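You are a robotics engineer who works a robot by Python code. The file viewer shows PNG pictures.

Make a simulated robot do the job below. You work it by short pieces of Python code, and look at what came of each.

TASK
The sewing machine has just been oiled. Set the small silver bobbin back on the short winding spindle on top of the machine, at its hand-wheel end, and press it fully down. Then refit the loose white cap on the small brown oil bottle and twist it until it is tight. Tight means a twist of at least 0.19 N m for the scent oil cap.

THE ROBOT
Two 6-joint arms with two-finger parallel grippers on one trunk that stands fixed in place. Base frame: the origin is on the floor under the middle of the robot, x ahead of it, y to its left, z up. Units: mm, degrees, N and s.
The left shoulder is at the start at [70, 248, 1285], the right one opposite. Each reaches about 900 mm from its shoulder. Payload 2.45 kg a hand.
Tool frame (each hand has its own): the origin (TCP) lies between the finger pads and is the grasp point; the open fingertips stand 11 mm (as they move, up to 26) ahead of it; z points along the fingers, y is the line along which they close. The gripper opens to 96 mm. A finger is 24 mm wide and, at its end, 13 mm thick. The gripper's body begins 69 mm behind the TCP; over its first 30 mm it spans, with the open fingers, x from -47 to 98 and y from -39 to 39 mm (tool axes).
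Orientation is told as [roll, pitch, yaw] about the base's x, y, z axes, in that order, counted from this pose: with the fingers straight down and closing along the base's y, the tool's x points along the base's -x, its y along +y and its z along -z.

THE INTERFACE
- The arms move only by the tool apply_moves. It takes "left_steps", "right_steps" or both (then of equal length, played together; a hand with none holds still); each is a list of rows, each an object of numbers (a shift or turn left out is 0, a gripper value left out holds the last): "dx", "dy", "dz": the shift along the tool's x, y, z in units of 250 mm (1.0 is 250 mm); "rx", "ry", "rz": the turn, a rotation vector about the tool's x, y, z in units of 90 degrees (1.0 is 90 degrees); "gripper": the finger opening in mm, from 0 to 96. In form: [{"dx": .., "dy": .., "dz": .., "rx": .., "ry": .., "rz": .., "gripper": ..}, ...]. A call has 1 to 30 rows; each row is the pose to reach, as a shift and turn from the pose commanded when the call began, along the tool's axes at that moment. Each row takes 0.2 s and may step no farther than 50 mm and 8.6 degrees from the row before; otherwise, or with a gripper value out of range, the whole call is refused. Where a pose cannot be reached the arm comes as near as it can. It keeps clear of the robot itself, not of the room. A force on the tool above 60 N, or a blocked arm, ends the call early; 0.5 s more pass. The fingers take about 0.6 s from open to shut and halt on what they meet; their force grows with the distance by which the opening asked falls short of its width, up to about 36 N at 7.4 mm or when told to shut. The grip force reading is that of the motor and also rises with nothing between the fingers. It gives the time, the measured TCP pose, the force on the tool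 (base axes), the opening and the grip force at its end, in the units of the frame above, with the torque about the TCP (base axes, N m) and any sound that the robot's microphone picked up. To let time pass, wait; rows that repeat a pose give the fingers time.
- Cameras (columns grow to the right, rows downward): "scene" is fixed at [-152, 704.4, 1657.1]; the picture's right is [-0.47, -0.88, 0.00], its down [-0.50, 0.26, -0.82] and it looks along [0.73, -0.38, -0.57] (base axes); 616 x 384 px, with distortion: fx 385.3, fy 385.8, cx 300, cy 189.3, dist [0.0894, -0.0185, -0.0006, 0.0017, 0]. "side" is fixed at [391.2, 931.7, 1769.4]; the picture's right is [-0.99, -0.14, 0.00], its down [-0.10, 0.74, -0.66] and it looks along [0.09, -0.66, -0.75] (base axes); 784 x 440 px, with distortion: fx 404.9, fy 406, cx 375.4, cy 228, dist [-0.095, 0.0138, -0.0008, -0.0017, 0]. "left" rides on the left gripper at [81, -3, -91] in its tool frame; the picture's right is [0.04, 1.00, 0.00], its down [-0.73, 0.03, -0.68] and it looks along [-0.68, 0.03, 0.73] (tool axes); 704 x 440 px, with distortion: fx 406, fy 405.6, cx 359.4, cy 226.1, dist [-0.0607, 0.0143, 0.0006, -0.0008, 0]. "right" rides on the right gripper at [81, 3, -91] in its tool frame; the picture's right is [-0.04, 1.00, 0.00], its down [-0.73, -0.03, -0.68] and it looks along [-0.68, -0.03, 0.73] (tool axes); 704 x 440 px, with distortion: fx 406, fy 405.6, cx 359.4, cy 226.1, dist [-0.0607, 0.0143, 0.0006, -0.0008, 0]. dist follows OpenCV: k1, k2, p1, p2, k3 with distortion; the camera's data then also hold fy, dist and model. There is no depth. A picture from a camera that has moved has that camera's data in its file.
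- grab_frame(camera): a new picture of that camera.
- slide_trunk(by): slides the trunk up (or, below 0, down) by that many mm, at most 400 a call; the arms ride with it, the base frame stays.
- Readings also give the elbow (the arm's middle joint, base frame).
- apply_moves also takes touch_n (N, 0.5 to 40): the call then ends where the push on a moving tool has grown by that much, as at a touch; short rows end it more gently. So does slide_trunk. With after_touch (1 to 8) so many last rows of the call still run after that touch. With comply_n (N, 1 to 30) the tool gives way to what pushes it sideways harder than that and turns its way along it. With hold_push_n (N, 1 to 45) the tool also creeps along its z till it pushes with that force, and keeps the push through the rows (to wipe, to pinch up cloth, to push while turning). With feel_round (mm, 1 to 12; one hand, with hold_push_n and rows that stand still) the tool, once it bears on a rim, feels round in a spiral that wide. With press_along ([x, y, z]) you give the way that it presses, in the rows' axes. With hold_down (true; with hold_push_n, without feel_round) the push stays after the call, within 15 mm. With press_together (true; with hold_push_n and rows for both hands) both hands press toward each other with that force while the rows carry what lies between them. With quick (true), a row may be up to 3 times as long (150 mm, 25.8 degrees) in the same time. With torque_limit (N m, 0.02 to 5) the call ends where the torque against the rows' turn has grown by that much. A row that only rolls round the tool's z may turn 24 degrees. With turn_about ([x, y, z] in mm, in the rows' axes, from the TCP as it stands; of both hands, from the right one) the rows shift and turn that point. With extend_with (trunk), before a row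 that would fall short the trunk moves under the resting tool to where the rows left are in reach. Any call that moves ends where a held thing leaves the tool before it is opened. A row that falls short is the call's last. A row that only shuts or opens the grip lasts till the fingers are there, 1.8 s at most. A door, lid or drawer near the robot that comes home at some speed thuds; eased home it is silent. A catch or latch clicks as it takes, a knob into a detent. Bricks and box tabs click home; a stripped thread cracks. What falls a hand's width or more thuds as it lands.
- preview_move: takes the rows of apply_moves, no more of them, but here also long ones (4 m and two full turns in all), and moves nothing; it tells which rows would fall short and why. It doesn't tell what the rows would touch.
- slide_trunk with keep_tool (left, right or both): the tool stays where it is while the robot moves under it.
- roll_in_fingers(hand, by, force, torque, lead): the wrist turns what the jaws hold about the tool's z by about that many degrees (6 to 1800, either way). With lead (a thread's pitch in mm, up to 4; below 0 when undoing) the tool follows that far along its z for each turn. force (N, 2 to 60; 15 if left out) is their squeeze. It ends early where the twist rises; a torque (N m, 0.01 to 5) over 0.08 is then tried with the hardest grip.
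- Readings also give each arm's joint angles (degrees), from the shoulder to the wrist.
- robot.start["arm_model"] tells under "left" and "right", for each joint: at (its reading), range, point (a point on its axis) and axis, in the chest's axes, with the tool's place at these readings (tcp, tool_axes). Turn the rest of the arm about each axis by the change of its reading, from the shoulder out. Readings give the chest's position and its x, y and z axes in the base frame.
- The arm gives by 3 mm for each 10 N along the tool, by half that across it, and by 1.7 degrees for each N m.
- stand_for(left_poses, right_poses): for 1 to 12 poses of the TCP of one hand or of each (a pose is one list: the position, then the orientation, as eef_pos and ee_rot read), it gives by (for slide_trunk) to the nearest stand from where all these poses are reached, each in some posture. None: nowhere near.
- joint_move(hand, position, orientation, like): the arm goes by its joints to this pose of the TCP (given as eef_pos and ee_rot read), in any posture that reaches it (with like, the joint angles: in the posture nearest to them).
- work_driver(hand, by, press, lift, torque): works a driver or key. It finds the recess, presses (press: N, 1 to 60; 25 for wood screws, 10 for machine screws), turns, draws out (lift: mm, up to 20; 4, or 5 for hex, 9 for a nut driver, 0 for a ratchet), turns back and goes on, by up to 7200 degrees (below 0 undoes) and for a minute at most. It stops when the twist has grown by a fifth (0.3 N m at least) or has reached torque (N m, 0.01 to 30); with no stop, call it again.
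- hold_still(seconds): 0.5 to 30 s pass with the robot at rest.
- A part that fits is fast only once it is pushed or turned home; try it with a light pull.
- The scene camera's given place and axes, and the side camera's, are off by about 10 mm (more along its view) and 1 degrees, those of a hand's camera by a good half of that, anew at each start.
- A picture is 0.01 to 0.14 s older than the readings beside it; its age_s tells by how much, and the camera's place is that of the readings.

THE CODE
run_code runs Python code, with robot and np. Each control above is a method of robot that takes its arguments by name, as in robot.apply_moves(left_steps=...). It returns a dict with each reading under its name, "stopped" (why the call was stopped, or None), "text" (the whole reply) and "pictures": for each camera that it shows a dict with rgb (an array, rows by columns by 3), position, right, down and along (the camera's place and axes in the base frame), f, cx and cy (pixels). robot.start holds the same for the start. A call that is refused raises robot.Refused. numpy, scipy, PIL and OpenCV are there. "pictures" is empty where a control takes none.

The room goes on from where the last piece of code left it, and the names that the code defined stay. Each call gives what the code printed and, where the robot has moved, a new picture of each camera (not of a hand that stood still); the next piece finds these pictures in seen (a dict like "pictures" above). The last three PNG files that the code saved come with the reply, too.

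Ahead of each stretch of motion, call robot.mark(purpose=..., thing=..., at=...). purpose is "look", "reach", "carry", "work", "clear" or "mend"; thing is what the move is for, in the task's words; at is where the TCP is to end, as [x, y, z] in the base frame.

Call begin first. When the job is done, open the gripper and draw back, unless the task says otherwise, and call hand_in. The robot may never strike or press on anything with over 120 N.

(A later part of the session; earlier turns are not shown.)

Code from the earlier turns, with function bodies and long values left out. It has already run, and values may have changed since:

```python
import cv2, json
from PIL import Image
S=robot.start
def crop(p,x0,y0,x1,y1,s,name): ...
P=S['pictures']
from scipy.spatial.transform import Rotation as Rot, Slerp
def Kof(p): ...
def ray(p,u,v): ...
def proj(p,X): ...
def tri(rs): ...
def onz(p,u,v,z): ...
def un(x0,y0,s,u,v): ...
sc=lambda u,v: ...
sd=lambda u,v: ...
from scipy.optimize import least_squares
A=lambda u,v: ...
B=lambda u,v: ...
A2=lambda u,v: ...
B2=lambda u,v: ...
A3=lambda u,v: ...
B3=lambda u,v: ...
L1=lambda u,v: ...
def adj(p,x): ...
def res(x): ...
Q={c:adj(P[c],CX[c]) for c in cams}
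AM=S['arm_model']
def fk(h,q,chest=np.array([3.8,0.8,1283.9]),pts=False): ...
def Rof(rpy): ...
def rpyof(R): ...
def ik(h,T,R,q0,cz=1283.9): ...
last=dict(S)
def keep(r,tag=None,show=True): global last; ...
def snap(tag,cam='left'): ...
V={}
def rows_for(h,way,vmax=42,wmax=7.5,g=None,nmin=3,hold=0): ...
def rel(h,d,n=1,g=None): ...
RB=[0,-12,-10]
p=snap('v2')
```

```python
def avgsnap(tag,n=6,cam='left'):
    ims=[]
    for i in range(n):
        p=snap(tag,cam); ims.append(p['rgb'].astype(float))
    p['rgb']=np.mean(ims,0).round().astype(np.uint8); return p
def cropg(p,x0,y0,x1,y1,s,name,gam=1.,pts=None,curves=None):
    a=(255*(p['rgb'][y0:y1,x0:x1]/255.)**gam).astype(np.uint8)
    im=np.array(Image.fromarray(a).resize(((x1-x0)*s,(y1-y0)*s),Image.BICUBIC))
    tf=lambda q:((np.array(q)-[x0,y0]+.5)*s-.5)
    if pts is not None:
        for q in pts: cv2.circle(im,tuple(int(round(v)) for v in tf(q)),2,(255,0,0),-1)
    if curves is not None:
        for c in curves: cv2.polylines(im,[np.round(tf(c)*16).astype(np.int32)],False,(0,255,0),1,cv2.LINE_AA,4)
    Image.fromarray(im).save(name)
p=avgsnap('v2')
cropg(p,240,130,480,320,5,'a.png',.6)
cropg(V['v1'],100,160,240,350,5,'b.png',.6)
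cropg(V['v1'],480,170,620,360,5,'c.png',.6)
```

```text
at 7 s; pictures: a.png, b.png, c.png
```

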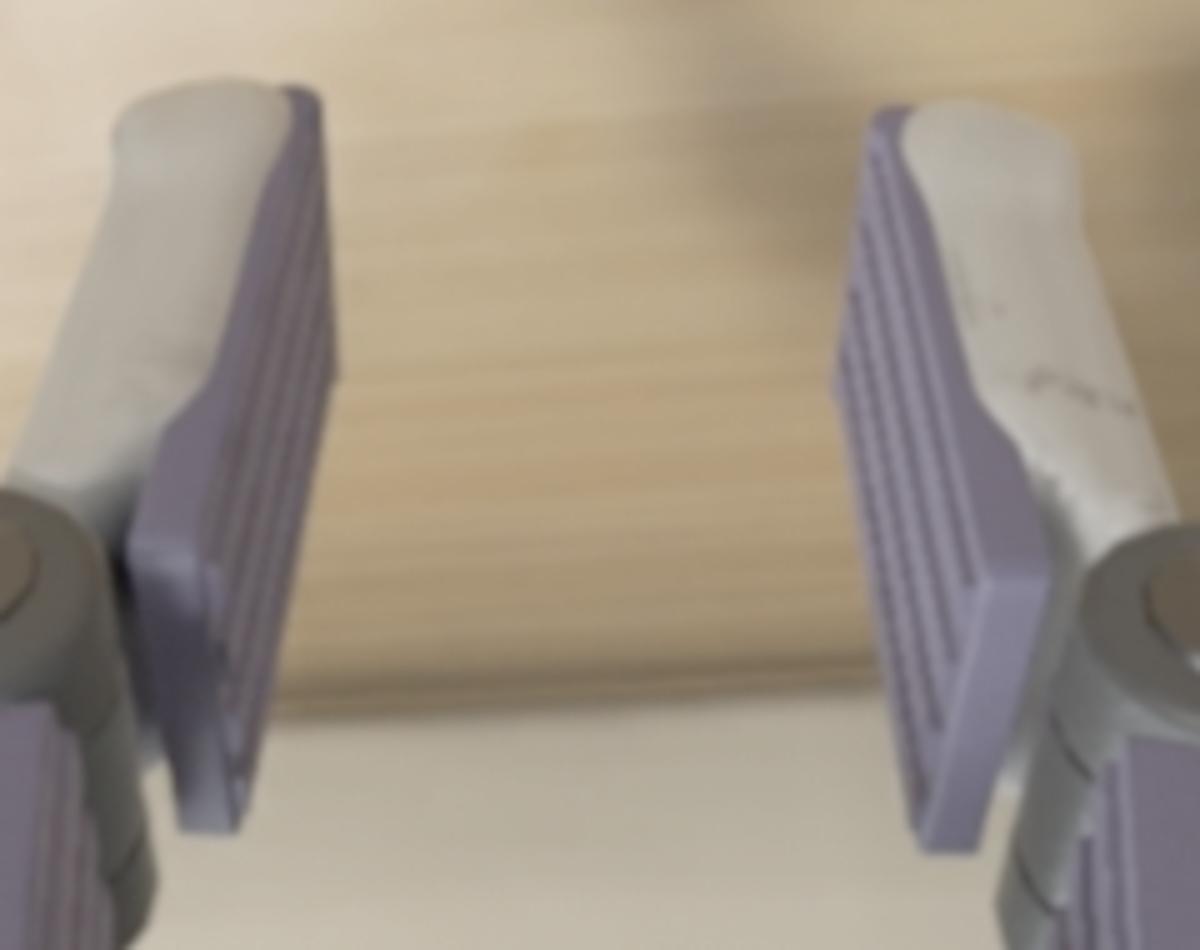

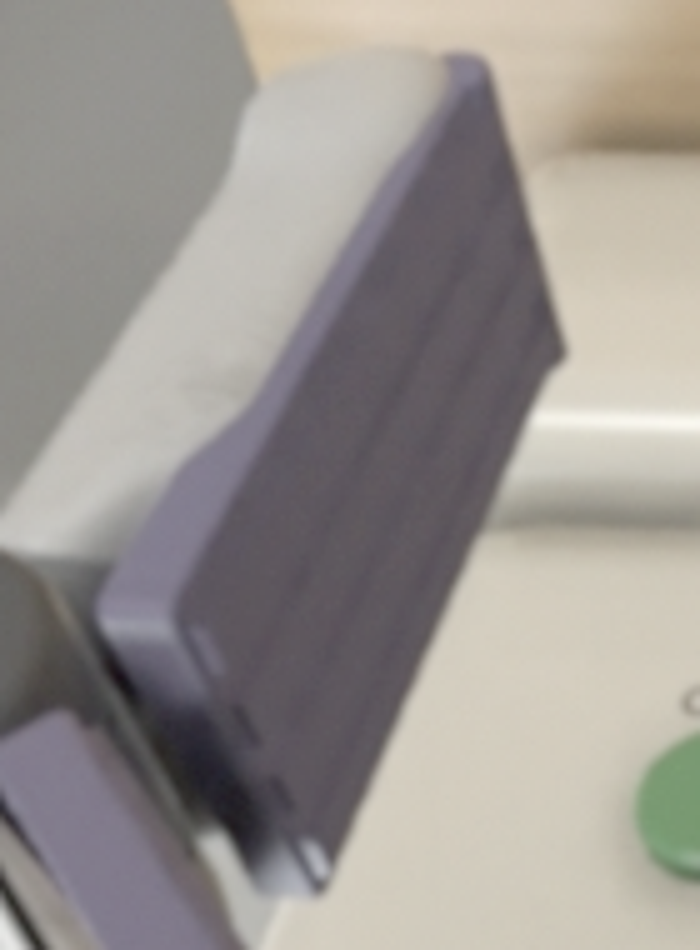

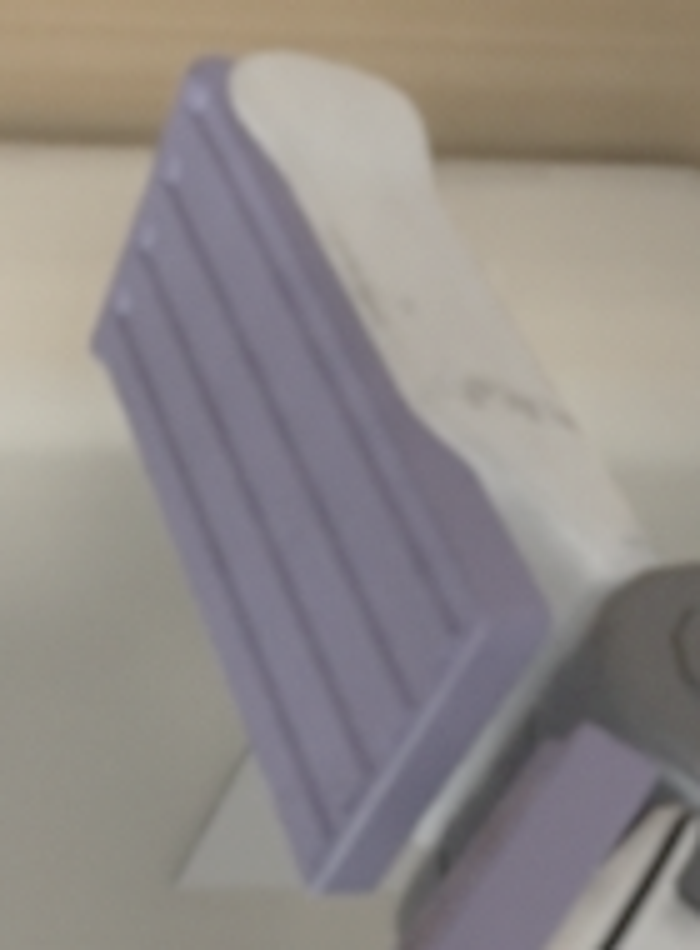

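```python
def camtool(p):
    R=Rof(p['rpy']); return R.T@(np.array(p['position'])-p['T']), R.T@np.array([p['right'],p['down'],p['along']]).T
for k in V: print(k,camtool(V[k])[0],np.round(camtool(V[k])[1].ravel(),4).tolist())
c0,Rc0=camtool(V['v2']); Rc0=Rot.from_matrix(Rc0).as_matrix()
def toolcam(x):
    Rc=Rot.from_rotvec(np.radians(x[3:6])).as_matrix()@Rc0; q={k:V['v2'][k] for k in ('f','fy','cx','cy','dist')}
    q.update(position=c0+x[:3],right=Rc[:,0],down=Rc[:,1],along=Rc[:,2]); return q
def corr(p,x):
    Rcam=np.array([p['right'],p['down'],p['along']]).T; R=Rcam@Rc0.T
    Rc=R@Rot.from_rotvec(np.radians(x[3:6])).as_matrix()@Rc0; q=dict(p)
    q.update(position=np.array(p['position'])+R@x[:3],right=Rc[:,0],down=Rc[:,1],along=Rc[:,2]); return q
a_=lambda u,v:un(240,130,5,u,v); b_=lambda u,v:un(100,160,5,u,v); c_=lambda u,v:un(480,170,5,u,v)
# (opening idx, side, xsign, tip?) -> pixel
pad=[(0,-1,1,1,b_(486,54)),(0,-1,-1,1,b_(568,354)),(0,-1,1,0,b_(178,613)),(0,-1,-1,0,b_(324,895)),
     (0,1,1,1,c_(191,57)),(0,1,-1,1,c_(91,349)),(0,1,1,0,c_(484,622)),(0,1,-1,0,c_(311,892)),
     (1,-1,1,1,a_(319,88)),(1,-1,-1,1,a_(339,378)),(1,-1,1,0,a_(195,551)),(1,-1,-1,0,a_(239,833)),
     (1,1,1,1,a_(875,107)),(1,1,-1,1,a_(833,393)),(1,1,1,0,a_(984,577)),(1,1,-1,0,a_(920,853))]
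def padres(x,g):
    a,b,L,z0,z1,dy=g; q=toolcam(x); r=[]
    for i,sy,sx,tip,uv in pad:
        X=[sx*(a if tip else b),sy*([95.8,35.7][i]/2+dy),[z0,z1][i]-(0 if tip else L)]
        r+=list((proj(q,X)[0]-uv)/.5)
    return r+[(z0-11)/.5,dy/1.]
f=lambda y:np.r_[padres(y[:6],y[6:]),y[:3]/4,y[3:6]/.5]
s=least_squares(f,np.r_[np.zeros(6),12,11,38,11,23,0]); print(s.cost,s.x,np.sqrt(np.diag(np.linalg.inv(s.jac.T@s.jac))))
XM=s.x[:6]; PG=s.x[6:]
q=corr(V['v2'],XM)
for z in (860,865,870): print(z,onz(q,*un(280,0,4,321,437),z),np.linalg.norm(onz(q,*un(280,0,4,231,437),z)-onz(q,*un(280,0,4,410,437),z)))
print('green',tri([ray(corr(V['start'],XM),301,97),ray(corr(V['v1'],XM),244,321)]))
```

```text
start [ 80.91  -4.14 -89.33] [0.0396, -0.7308, -0.6815, 0.9992, 0.0304, 0.0254, 0.0022, -0.6819, 0.7315]
v1 [ 80.42  -4.04 -90.23] [0.0401, -0.7332, -0.6789, 0.9992, 0.0304, 0.026, 0.0016, -0.6793, 0.7339]
v2 [ 80.8   -2.41 -90.47] [0.0389, -0.7332, -0.6788, 0.9992, 0.0292, 0.0257, 0.001, -0.6793, 0.7339]
103.35394748765208 [-1.6   0.57 -2.72  0.3   2.73  0.17 12.07 10.94 44.68 11.04 26.54  1.34] [0.28 0.27 0.66 0.08 0.17 0.1  0.08 0.08 0.21 0.5  0.51 0.1 ]
860 [523.08 289.24 860.  ] 21.623111755419966
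865 [519.52 289.82 865.  ] 20.966630386177766
870 [515.96 290.4  870.  ] 20.310149016935565
green (array([665.03, 186.91, 981.65]), [1.9, 1.9])
at 7 s; pictures: none, as the robot has not moved
```

```python
def padres(x,g):
    a,b,L,z0,z1,dy,dy2,dy3=g; q=toolcam(x); r=[]
    for i,sy,sx,tip,uv in pad:
        X=[sx*(a if tip else b),sy*([95.8,35.7+dy3][i]/2+(dy if tip else dy2)),[z0,z1][i]-(0 if tip else L)]
        r+=list((proj(q,X)[0]-uv)/.8)
    return r+[(z0-11)/.5,(z1-25)/1.,dy/1.,dy2/1.5,dy3/.5]
f=lambda y:np.r_[padres(y[:6],y[6:]),y[:3]/4,y[3:6]/.4]
s=least_squares(f,np.r_[np.zeros(6),12,11,38,11,23,0,0,0]); print(s.cost,s.x,np.sqrt(np.diag(np.linalg.inv(s.jac.T@s.jac))));print(s.fun)
XM=s.x[:6]; PG=s.x[6:]
q=corr(V['v2'],XM)
for z in (860,865,870): print(z,onz(q,*un(280,0,4,321,437),z),np.linalg.norm(onz(q,*un(280,0,4,231,437),z)-onz(q,*un(280,0,4,410,437),z)))
print('green',tri([ray(corr(V['start'],XM),301,97),ray(corr(V['v1'],XM),244,321)]))
cropg(V['start'],200,30,560,150,3,'a.png')
cropg(V['v1'],140,160,704,440,2,'b.png')
cropg(V['v2'],140,230,704,440,2,'c.png')
```

```text
4.519847424723053 [ 1.11  0.39  2.98  0.23  0.28  0.12 12.13 11.33 41.91 10.82 25.55  0.02
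  1.56  0.13] [0.75 0.41 1.09 0.13 0.29 0.15 0.15 0.15 0.44 0.45 0.48 0.37 0.38 0.44]
[ 0.04  0.26  0.34  0.13 -0.87  0.21 -0.1  -0.21  0.85  0.32 -0.63 -0.51
 -0.68  0.29 -0.23 -0.69  0.29 -0.19 -0.14 -0.07  0.95  0.13 -0.32  0.68
  0.17 -0.14  0.07  0.07  0.49 -0.57 -0.03  0.17 -0.37  0.55  0.02  1.04
  0.26  0.28  0.1   0.74  0.57  0.7   0.3 ]
860 [527.78 288.52 860.  ] 21.50205778277018
865 [523.89 289.15 865.  ] 20.823998693840455
870 [519.99 289.77 870.  ] 20.14593960491073
green (array([685.6 , 183.9 , 972.17]), [0.1, 0.1])
at 7 s; pictures: a.png, b.png, c.png
```

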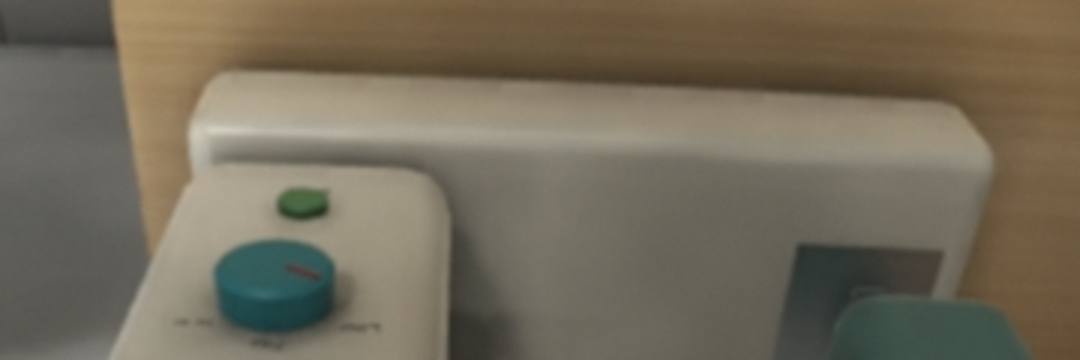

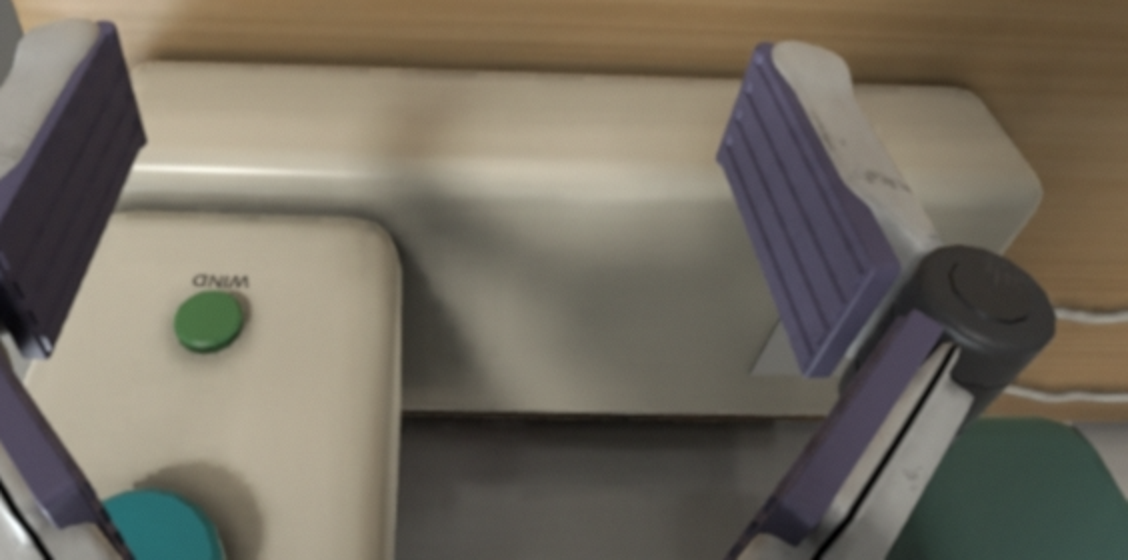

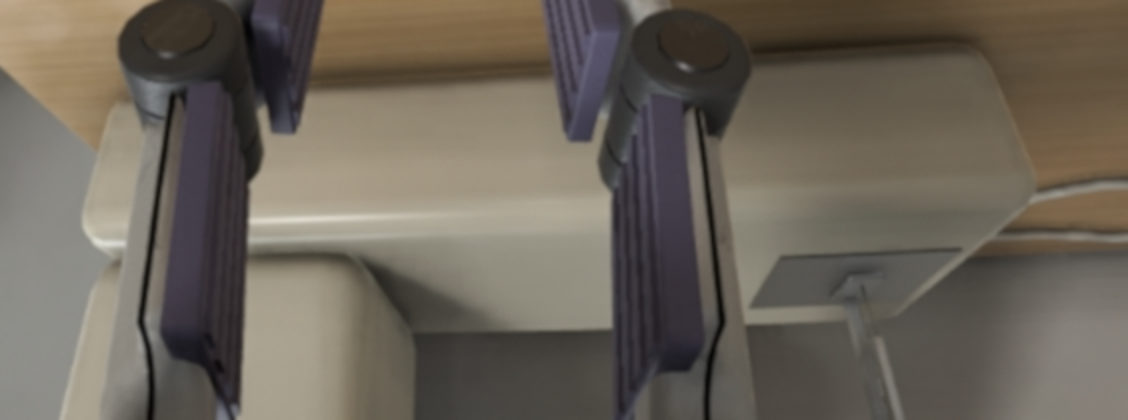

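```python
r=keep(robot.apply_moves(left_steps=rows_for('left',[([516.5,290,906],RB)],g=32,vmax=18)))
p=avgsnap('v3'); print(camtool(p)[0])
cropg(p,290,40,540,200,5,'a.png',.8)
```

```text
t: 7.7
left_eef_pos: [516.9, 290.9, 903.1]
left_ee_rot: [0.1, -11.9, -9.7]
left_contact_force: [-0.4, 0.1, 0.5]
left_moment: [-0.02, 0.05, 0.02]
left_width: 31.6
left_finger_force: 0.0
left_joint angles: [158.0, 10.3, 0.0, 115.6, -13.3, -30.8, -3.8]
left_elbow: [236.8, 313.3, 1315.6]
left joints allow a turn about the tool's z of: [160.0, -170.0]
trunk travel left (down, up): [-469.0, 371.0]
chest position: [3.6, 1.0, 984.2]
[ 81.05  -3.72 -90.87]
at 8 s; pictures: scene, left, side, a.png
```

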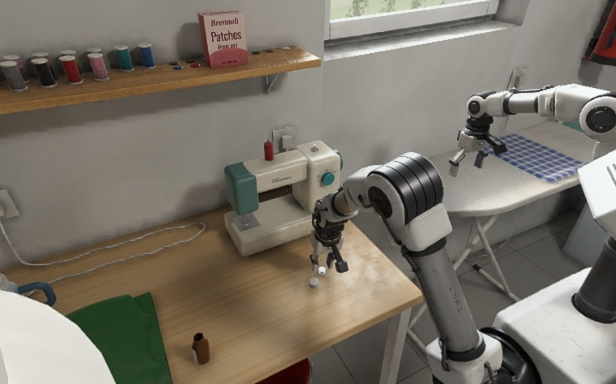

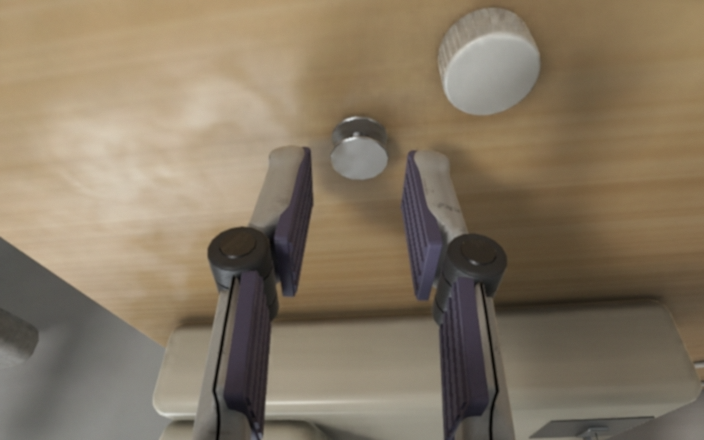

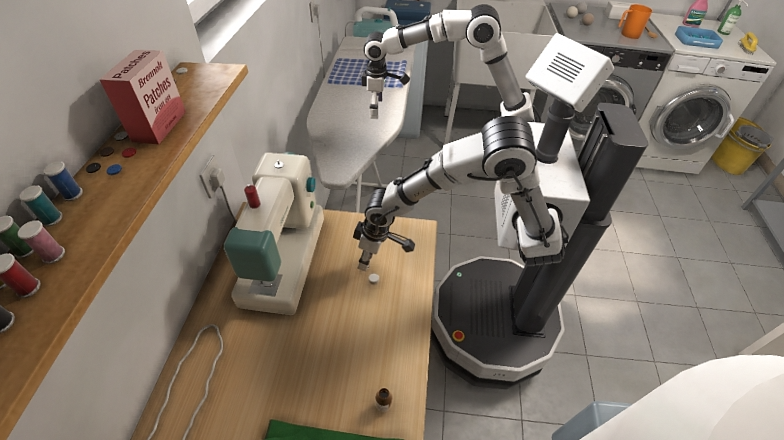

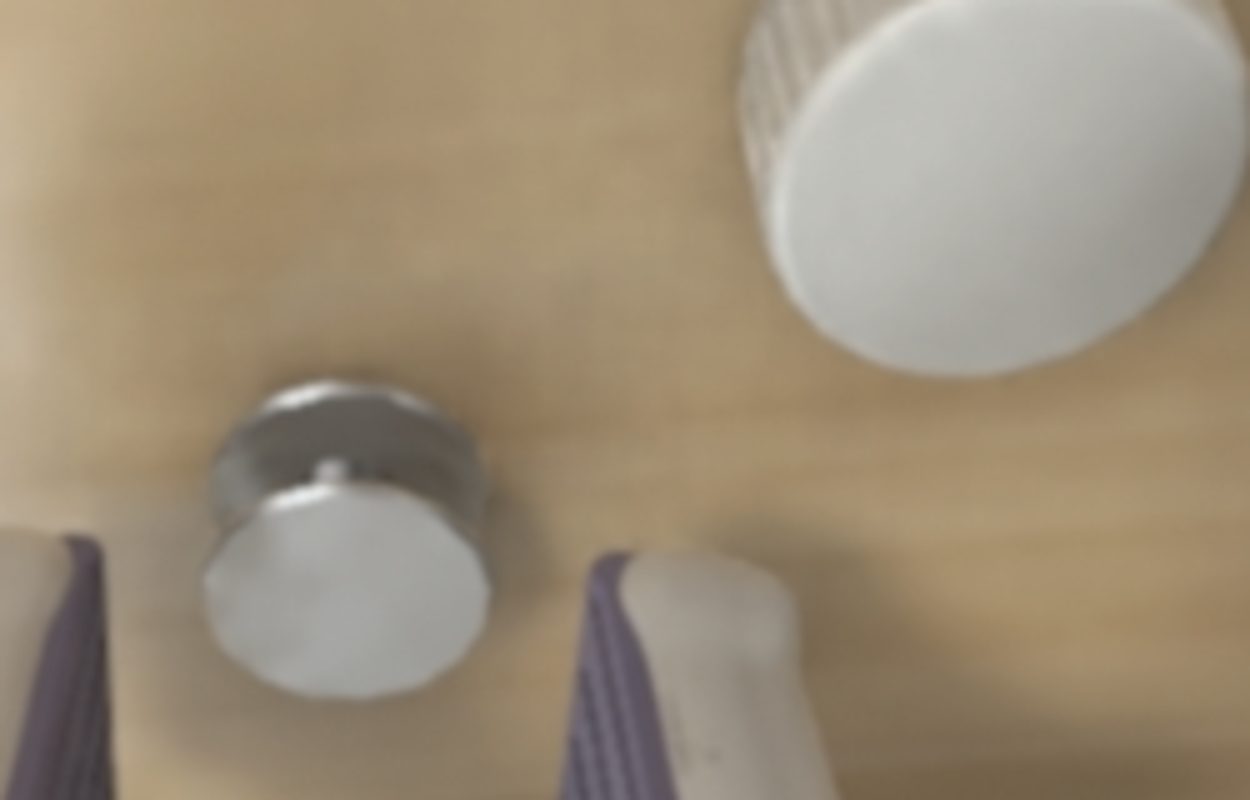

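```python
from scipy.ndimage import map_coordinates, gaussian_filter1d
def circ(C,r,th,n=(0,0,1.)):
    n=np.array(n,float);n/=np.linalg.norm(n); e1=np.array([1.,0,0]);e1-=n*(e1@n);e1/=np.linalg.norm(e1);e2=np.cross(n,e1)
    th=np.radians(th); return np.array(C)+r*(np.outer(np.cos(th),e1)+np.outer(np.sin(th),e2))
def edges(q,C,r,th,w=3,n=(0,0,1.)):
    th=np.array(th,float); a=proj(q,circ(C,r,th,n)); t=proj(q,circ(C,r,th+.5,n))-a; t/=np.linalg.norm(t,axis=1)[:,None]; nn=np.c_[t[:,1],-t[:,0]]
    s=np.arange(-w-2,w+2.01,.1); out=[]; im=q['rgb'].astype(float)
    for ai,ni,ti in zip(a,nn,t):
        g=0
        for c in range(3):
            pr=np.mean([map_coordinates(im[...,c],[ai[1]+s*ni[1]+k*ti[1],ai[0]+s*ni[0]+k*ti[0]],order=1,mode='nearest') for k in (-1,0,1)],0)
            g=g+gaussian_filter1d(pr,7,order=1)**2
        g[np.abs(s)>w]=0; out.append(ai+s[np.argmax(g)]*ni)
    return np.array(out)
def rays(q,uv):
    n=cv2.undistortPointsIter(np.array(uv,float).reshape(-1,1,2),Kof(q),np.array(q['dist'],float),None,None,(3,50,1e-9))[:,0]
    d=np.outer(n[:,0],q['right'])+np.outer(n[:,1],q['down'])+np.array(q['along']); return d/np.linalg.norm(d,axis=1)[:,None]
def cres(q,uv,C,r,n=(0,0,1.)):
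    n=np.array(n,float); d=rays(q,uv); o=np.array(q['position']); X=o+d*(((np.array(C)-o)@n)/(d@n))[:,None]
    return np.linalg.norm(X-C,axis=1)-r
def fit1(q,C,r,th,w=3,it=3):
    C=np.array(C,float)
    for i in range(it):
        e=edges(q,C,r,th,w if i==0 else 1.5); s=least_squares(lambda x:cres(q,e,[x[0],x[1],C[2]],x[2]),[C[0],C[1],r],loss='soft_l1',f_scale=.1)
        C[:2]=s.x[:2]; r=s.x[2]
    return C,r,e,float(np.std(s.fun))
q2=corr(V['v2'],XM);q3=corr(V['v3'],XM); full=np.arange(0,361,5)
th=np.arange(-140,141,8)
f2=fit1(q2,onz(q2,*un(280,0,4,321,437),867.5),10.25,th); f3=fit1(q3,onz(q3,*un(290,40,5,348,597),867.5),10.25,th)
print(f2[0],f2[1],f2[3],f3[0],f3[1],f3[3])
s=least_squares(lambda x:np.r_[cres(q2,f2[2],x[:3],x[3]),cres(q3,f3[2],x[:3],x[3])],np.r_[f3[0],10.2],loss='soft_l1',f_scale=.1); print('bobbin',s.x); BOB=s.x
g2=fit1(q2,onz(q2,*un(280,0,4,708,158),872),14.5,full,5); g3=fit1(q3,onz(q3,491,76,872),14.5,full,5)
print(g2[0],g2[1],g2[3],g3[0],g3[1],g3[3])
s=least_squares(lambda x:np.r_[cres(q2,g2[2],x[:3],x[3]),cres(q3,g3[2],x[:3],x[3])],np.r_[g3[0],14.5],loss='soft_l1',f_scale=.1); print('cap',s.x); CAP=s.x
cur=[proj(q3,circ(BOB[:3]-[0,0,h],BOB[3],full)) for h in (0,11.5)]+[proj(q3,circ(CAP[:3]-[0,0,h],CAP[3],full)) for h in (0,16)]
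cropg(q3,310,0,550,190,5,'a.png',.8,curves=cur)
```

```text
[522.99 289.18 867.5 ] 10.129415090784391 0.17224226694743872 [523.13 289.   867.5 ] 10.207135048466997 0.1289032390392894
bobbin [522.29 289.2  868.38  10.1 ]
[490.77 331.18 872.  ] 13.387667573621735 0.11736133552357748 [490.52 330.95 872.  ] 13.296951029506136 0.12410160661617924
cap [491.98 331.5  869.96  13.57]
at 8 s; pictures: a.png
```

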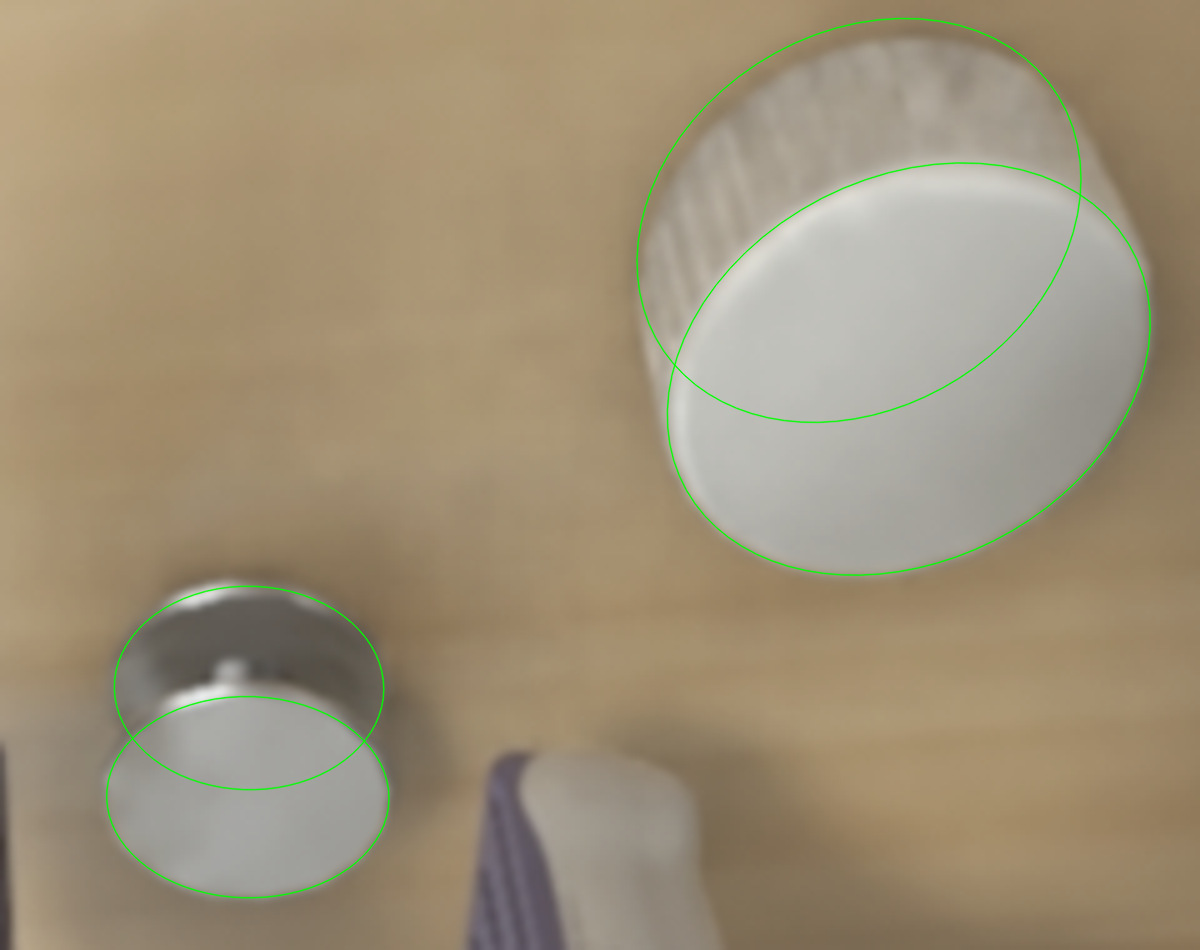

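```python
robot.mark(purpose='reach',thing='small silver bobbin',at=[521.6,289.3,884.6])
r=keep(robot.apply_moves(left_steps=rel('left',[4.7,-1.1,-18.5],n=5),touch_n=2.5))
p=avgsnap('v4'); print(camtool(p)[0]); q4=corr(p,XM)
f4=fit1(q4,BOB[:3],BOB[3],np.arange(-140,141,8),5); print(f4[0],f4[1],f4[3])
s=least_squares(lambda x:np.r_[cres(q2,f2[2],x[:3],x[3]),cres(q3,f3[2],x[:3],x[3]),cres(q4,f4[2],x[:3],x[3])],BOB,loss='soft_l1',f_scale=.1); print('bobbin',s.x)
cropg(q4,280,120,440,240,7,'a.png',.8)
```

```text
t: 9.5
left_eef_pos: [519.5, 290.1, 888.0]
left_ee_rot: [0.1, -12.0, -9.7]
left_contact_force: [0.1, 0.1, -0.6]
left_moment: [-0.02, -0.01, 0.03]
left_width: 31.6
left_finger_force: 0.0
left_joint angles: [155.8, 10.2, 0.0, 115.8, -13.6, -28.4, -3.6]
left_elbow: [252.6, 315.7, 1310.3]
left joints allow a turn about the tool's z of: [160.0, -170.0]
trunk travel left (down, up): [-469.0, 371.0]
chest position: [3.5, 1.0, 984.2]
stopped in row 5 (left hand): the force on the tool changed by as much as was asked; the commanded pose now lies on the row's line, as far along as the tool got
[ 79.94  -3.75 -90.61]
[522.82 288.83 868.38] 10.203135929895486 0.1231040151203722
bobbin [520.89 289.33 869.95  10.  ]
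at 10 s; pictures: scene, left, side, a.png
```

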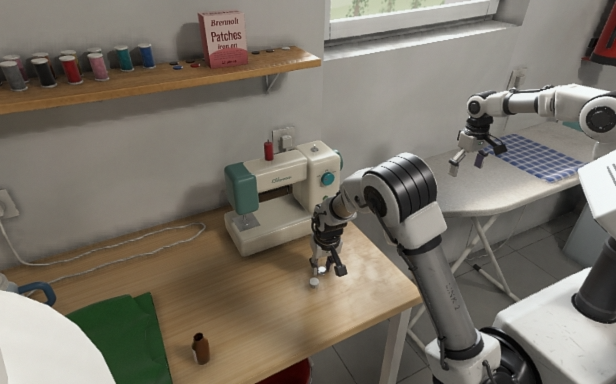

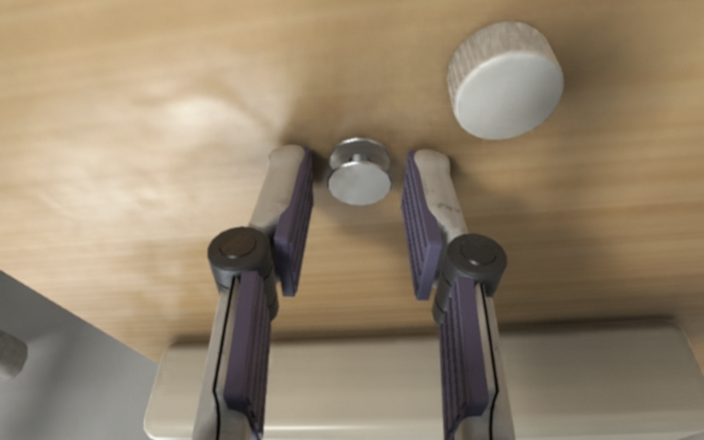

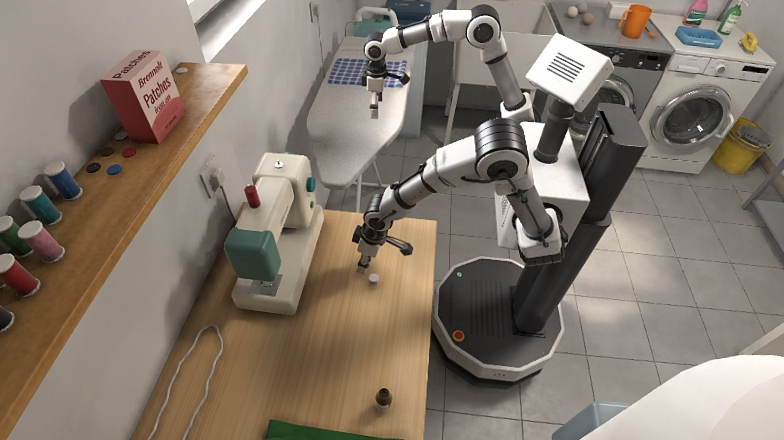

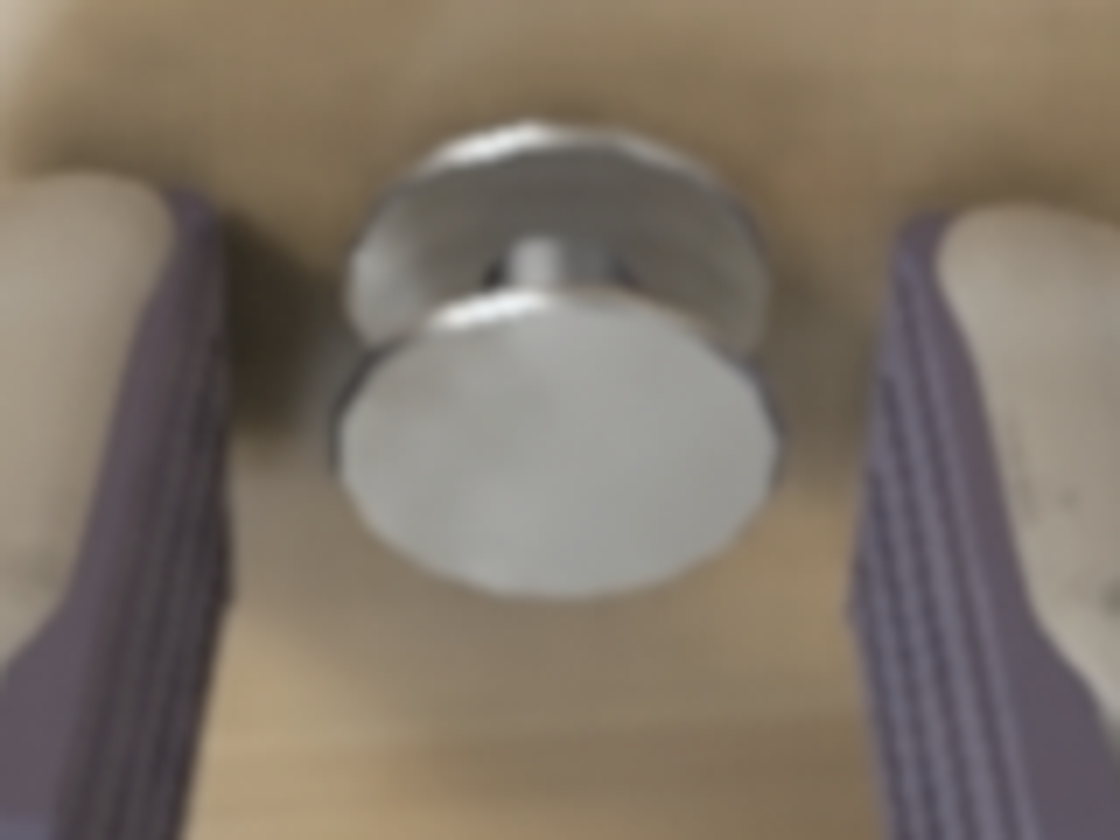

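```python
r=keep(robot.apply_moves(left_steps=[dict(gripper=12.5)]))
p=avgsnap('v5'); print(camtool(p)[0]); q5=corr(p,XM)
cropg(q5,280,120,440,240,7,'a.png',.8)
```

```text
t: 10.1
left_eef_pos: [521.0, 289.2, 888.4]
left_ee_rot: [0.0, -11.9, -9.7]
left_contact_force: [0.4, 0.5, 0.0]
left_mean force: [0.27, -0.03, -0.01]
left_moment: [-0.03, 0.0, -0.01]
left_width: 21.0
left_finger_force: 24.6
left_joint angles: [155.8, 10.4, 0.0, 115.7, -13.7, -28.6, -3.5]
left_elbow: [249.3, 315.4, 1311.0]
left joints allow a turn about the tool's z of: [160.0, -170.0]
trunk travel left (down, up): [-469.0, 371.0]
chest position: [3.6, 1.0, 984.2]
[ 80.13  -2.51 -90.98]
at 10 s; pictures: scene, left, side, a.png
```

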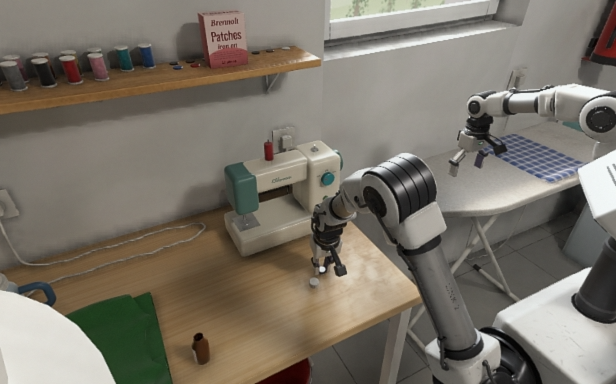

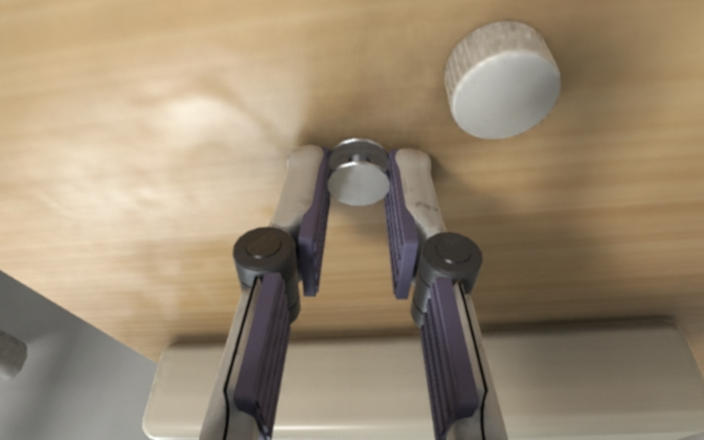

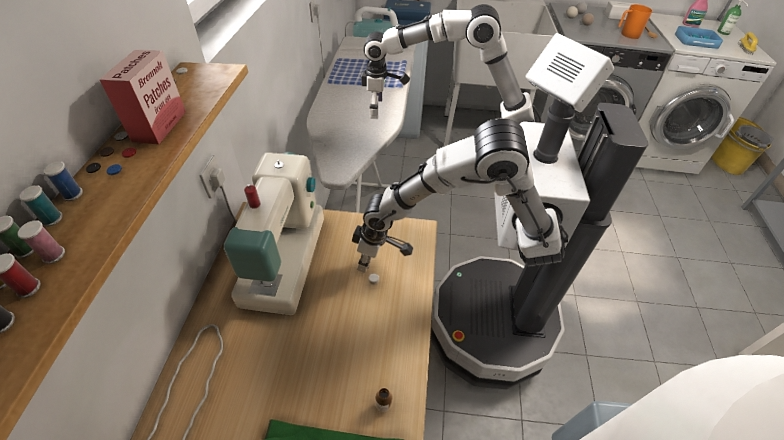

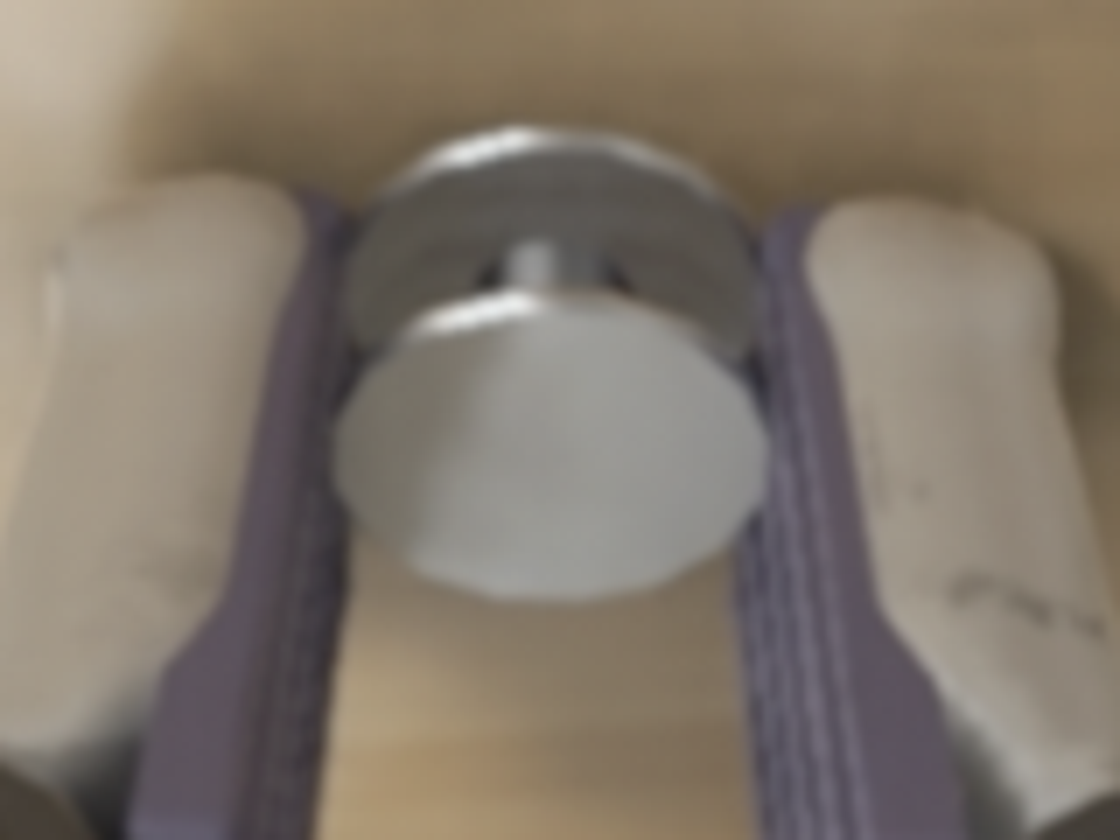

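```python
robot.mark(purpose='carry',thing='small silver bobbin',at=[753,188,1156])
r=keep(robot.slide_trunk(by=250))
rows=rows_for('left',[([655,207,1182],RB)],vmax=32)
print(robot.preview_move(left_steps=rows)['text'])
if not r['stopped'] and r['left_width']>18:
    r=keep(robot.apply_moves(left_steps=rows))
p=avgsnap('v6'); print(camtool(p)[0]); q6=corr(p,XM)
print(proj(q6,[[753.7,188.5,1112.8],[753.3,188.4,1126]]))
cropg(q6,290,130,430,280,7,'a.png',.8)
```

```text
t: 12.4
left_eef_pos: [522.3, 289.6, 1022.3]
left_ee_rot: [-0.1, -12.1, -9.6]
left_contact_force: [-0.8, -0.2, 0.0]
left_moment: [-0.02, 0.04, -0.04]
left_width: 12.2
left_finger_force: 0.1
left_joint angles: [156.5, 10.5, 0.0, 115.7, -13.3, -28.9, -3.8]
left_elbow: [242.7, 315.6, 1443.6]
trunk travel left (down, up): [-598.0, 242.0]
chest position: [5.1, 0.4, 1113.6]
heard: thud, thud
stopped: the held thing left the tool; the commanded pose is now the measured one
every row is in reach
[ 82.92  -3.15 -92.22]
[[255.92 538.41]
 [252.77 562.24]]
at 13 s; pictures: scene, right, left, side, a.png
```

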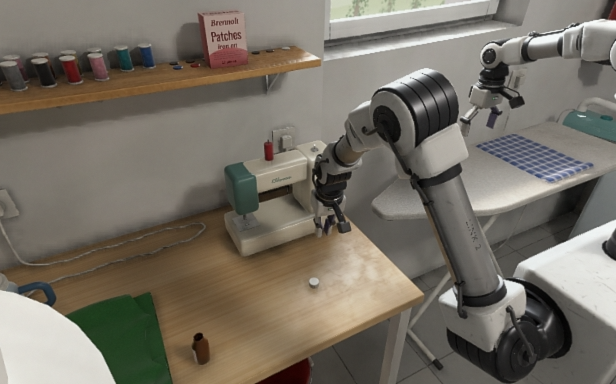

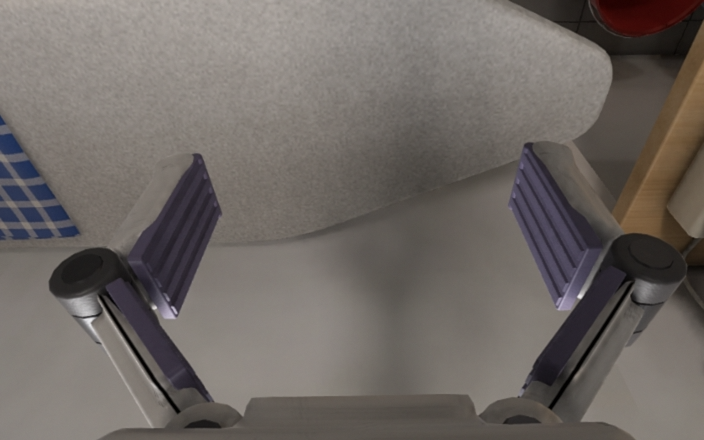

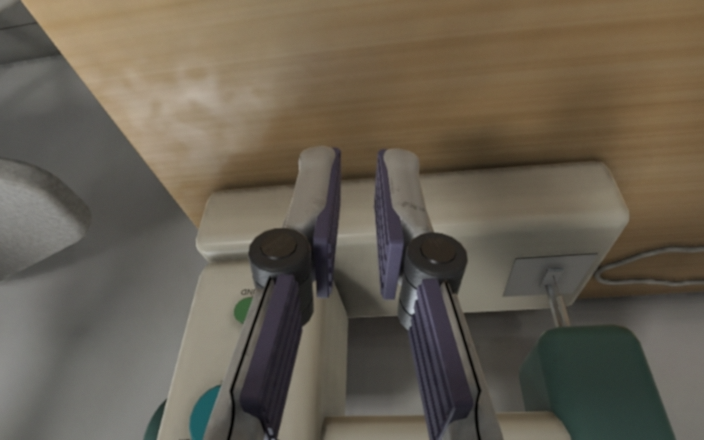

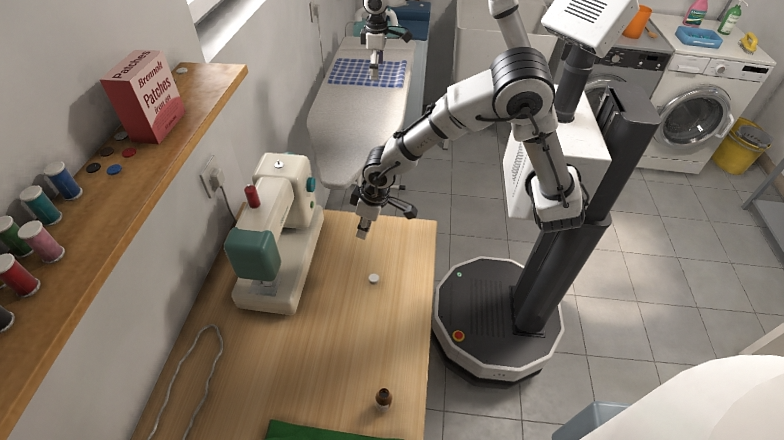

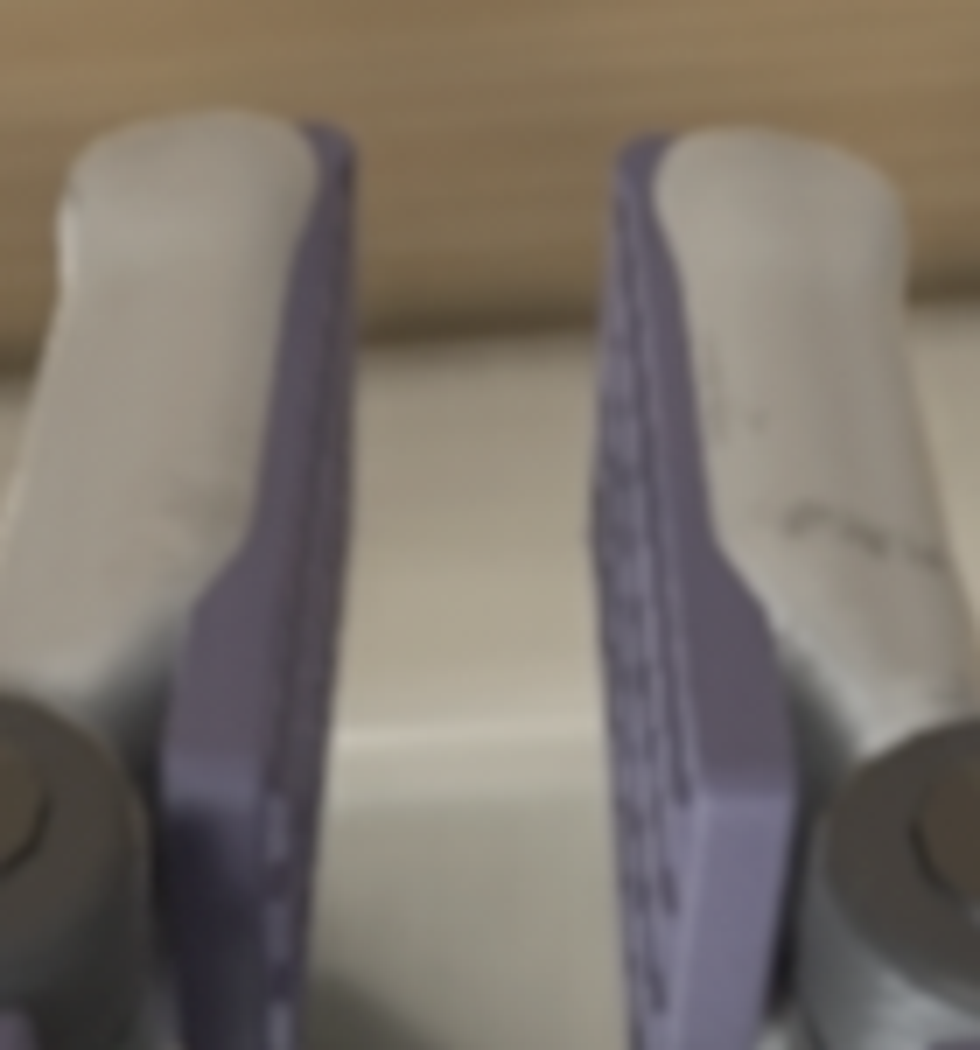

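```python
for cam in ('scene','side','right','left'): avgsnap(cam+'_drop',8,cam)
def diffim(a,b,name,s=2,k=4):
    a=a.astype(float);b=b.astype(float); b=b*np.median(a/(b+1e-3))
    d=cv2.GaussianBlur(a-b,(0,0),.7); Image.fromarray(np.clip(128+k*d,0,255).astype(np.uint8)).resize((a.shape[1]*s,a.shape[0]*s),Image.BICUBIC).save(name)
diffim(V['scene_drop']['rgb'],P['scene']['rgb'],'a.png'); diffim(V['side_drop']['rgb'],P['side']['rgb'],'b.png')
cropg(V['side_drop'],0,0,784,440,2,'c.png',.8)
```

```text
at 13 s; pictures: a.png, b.png, c.png
```

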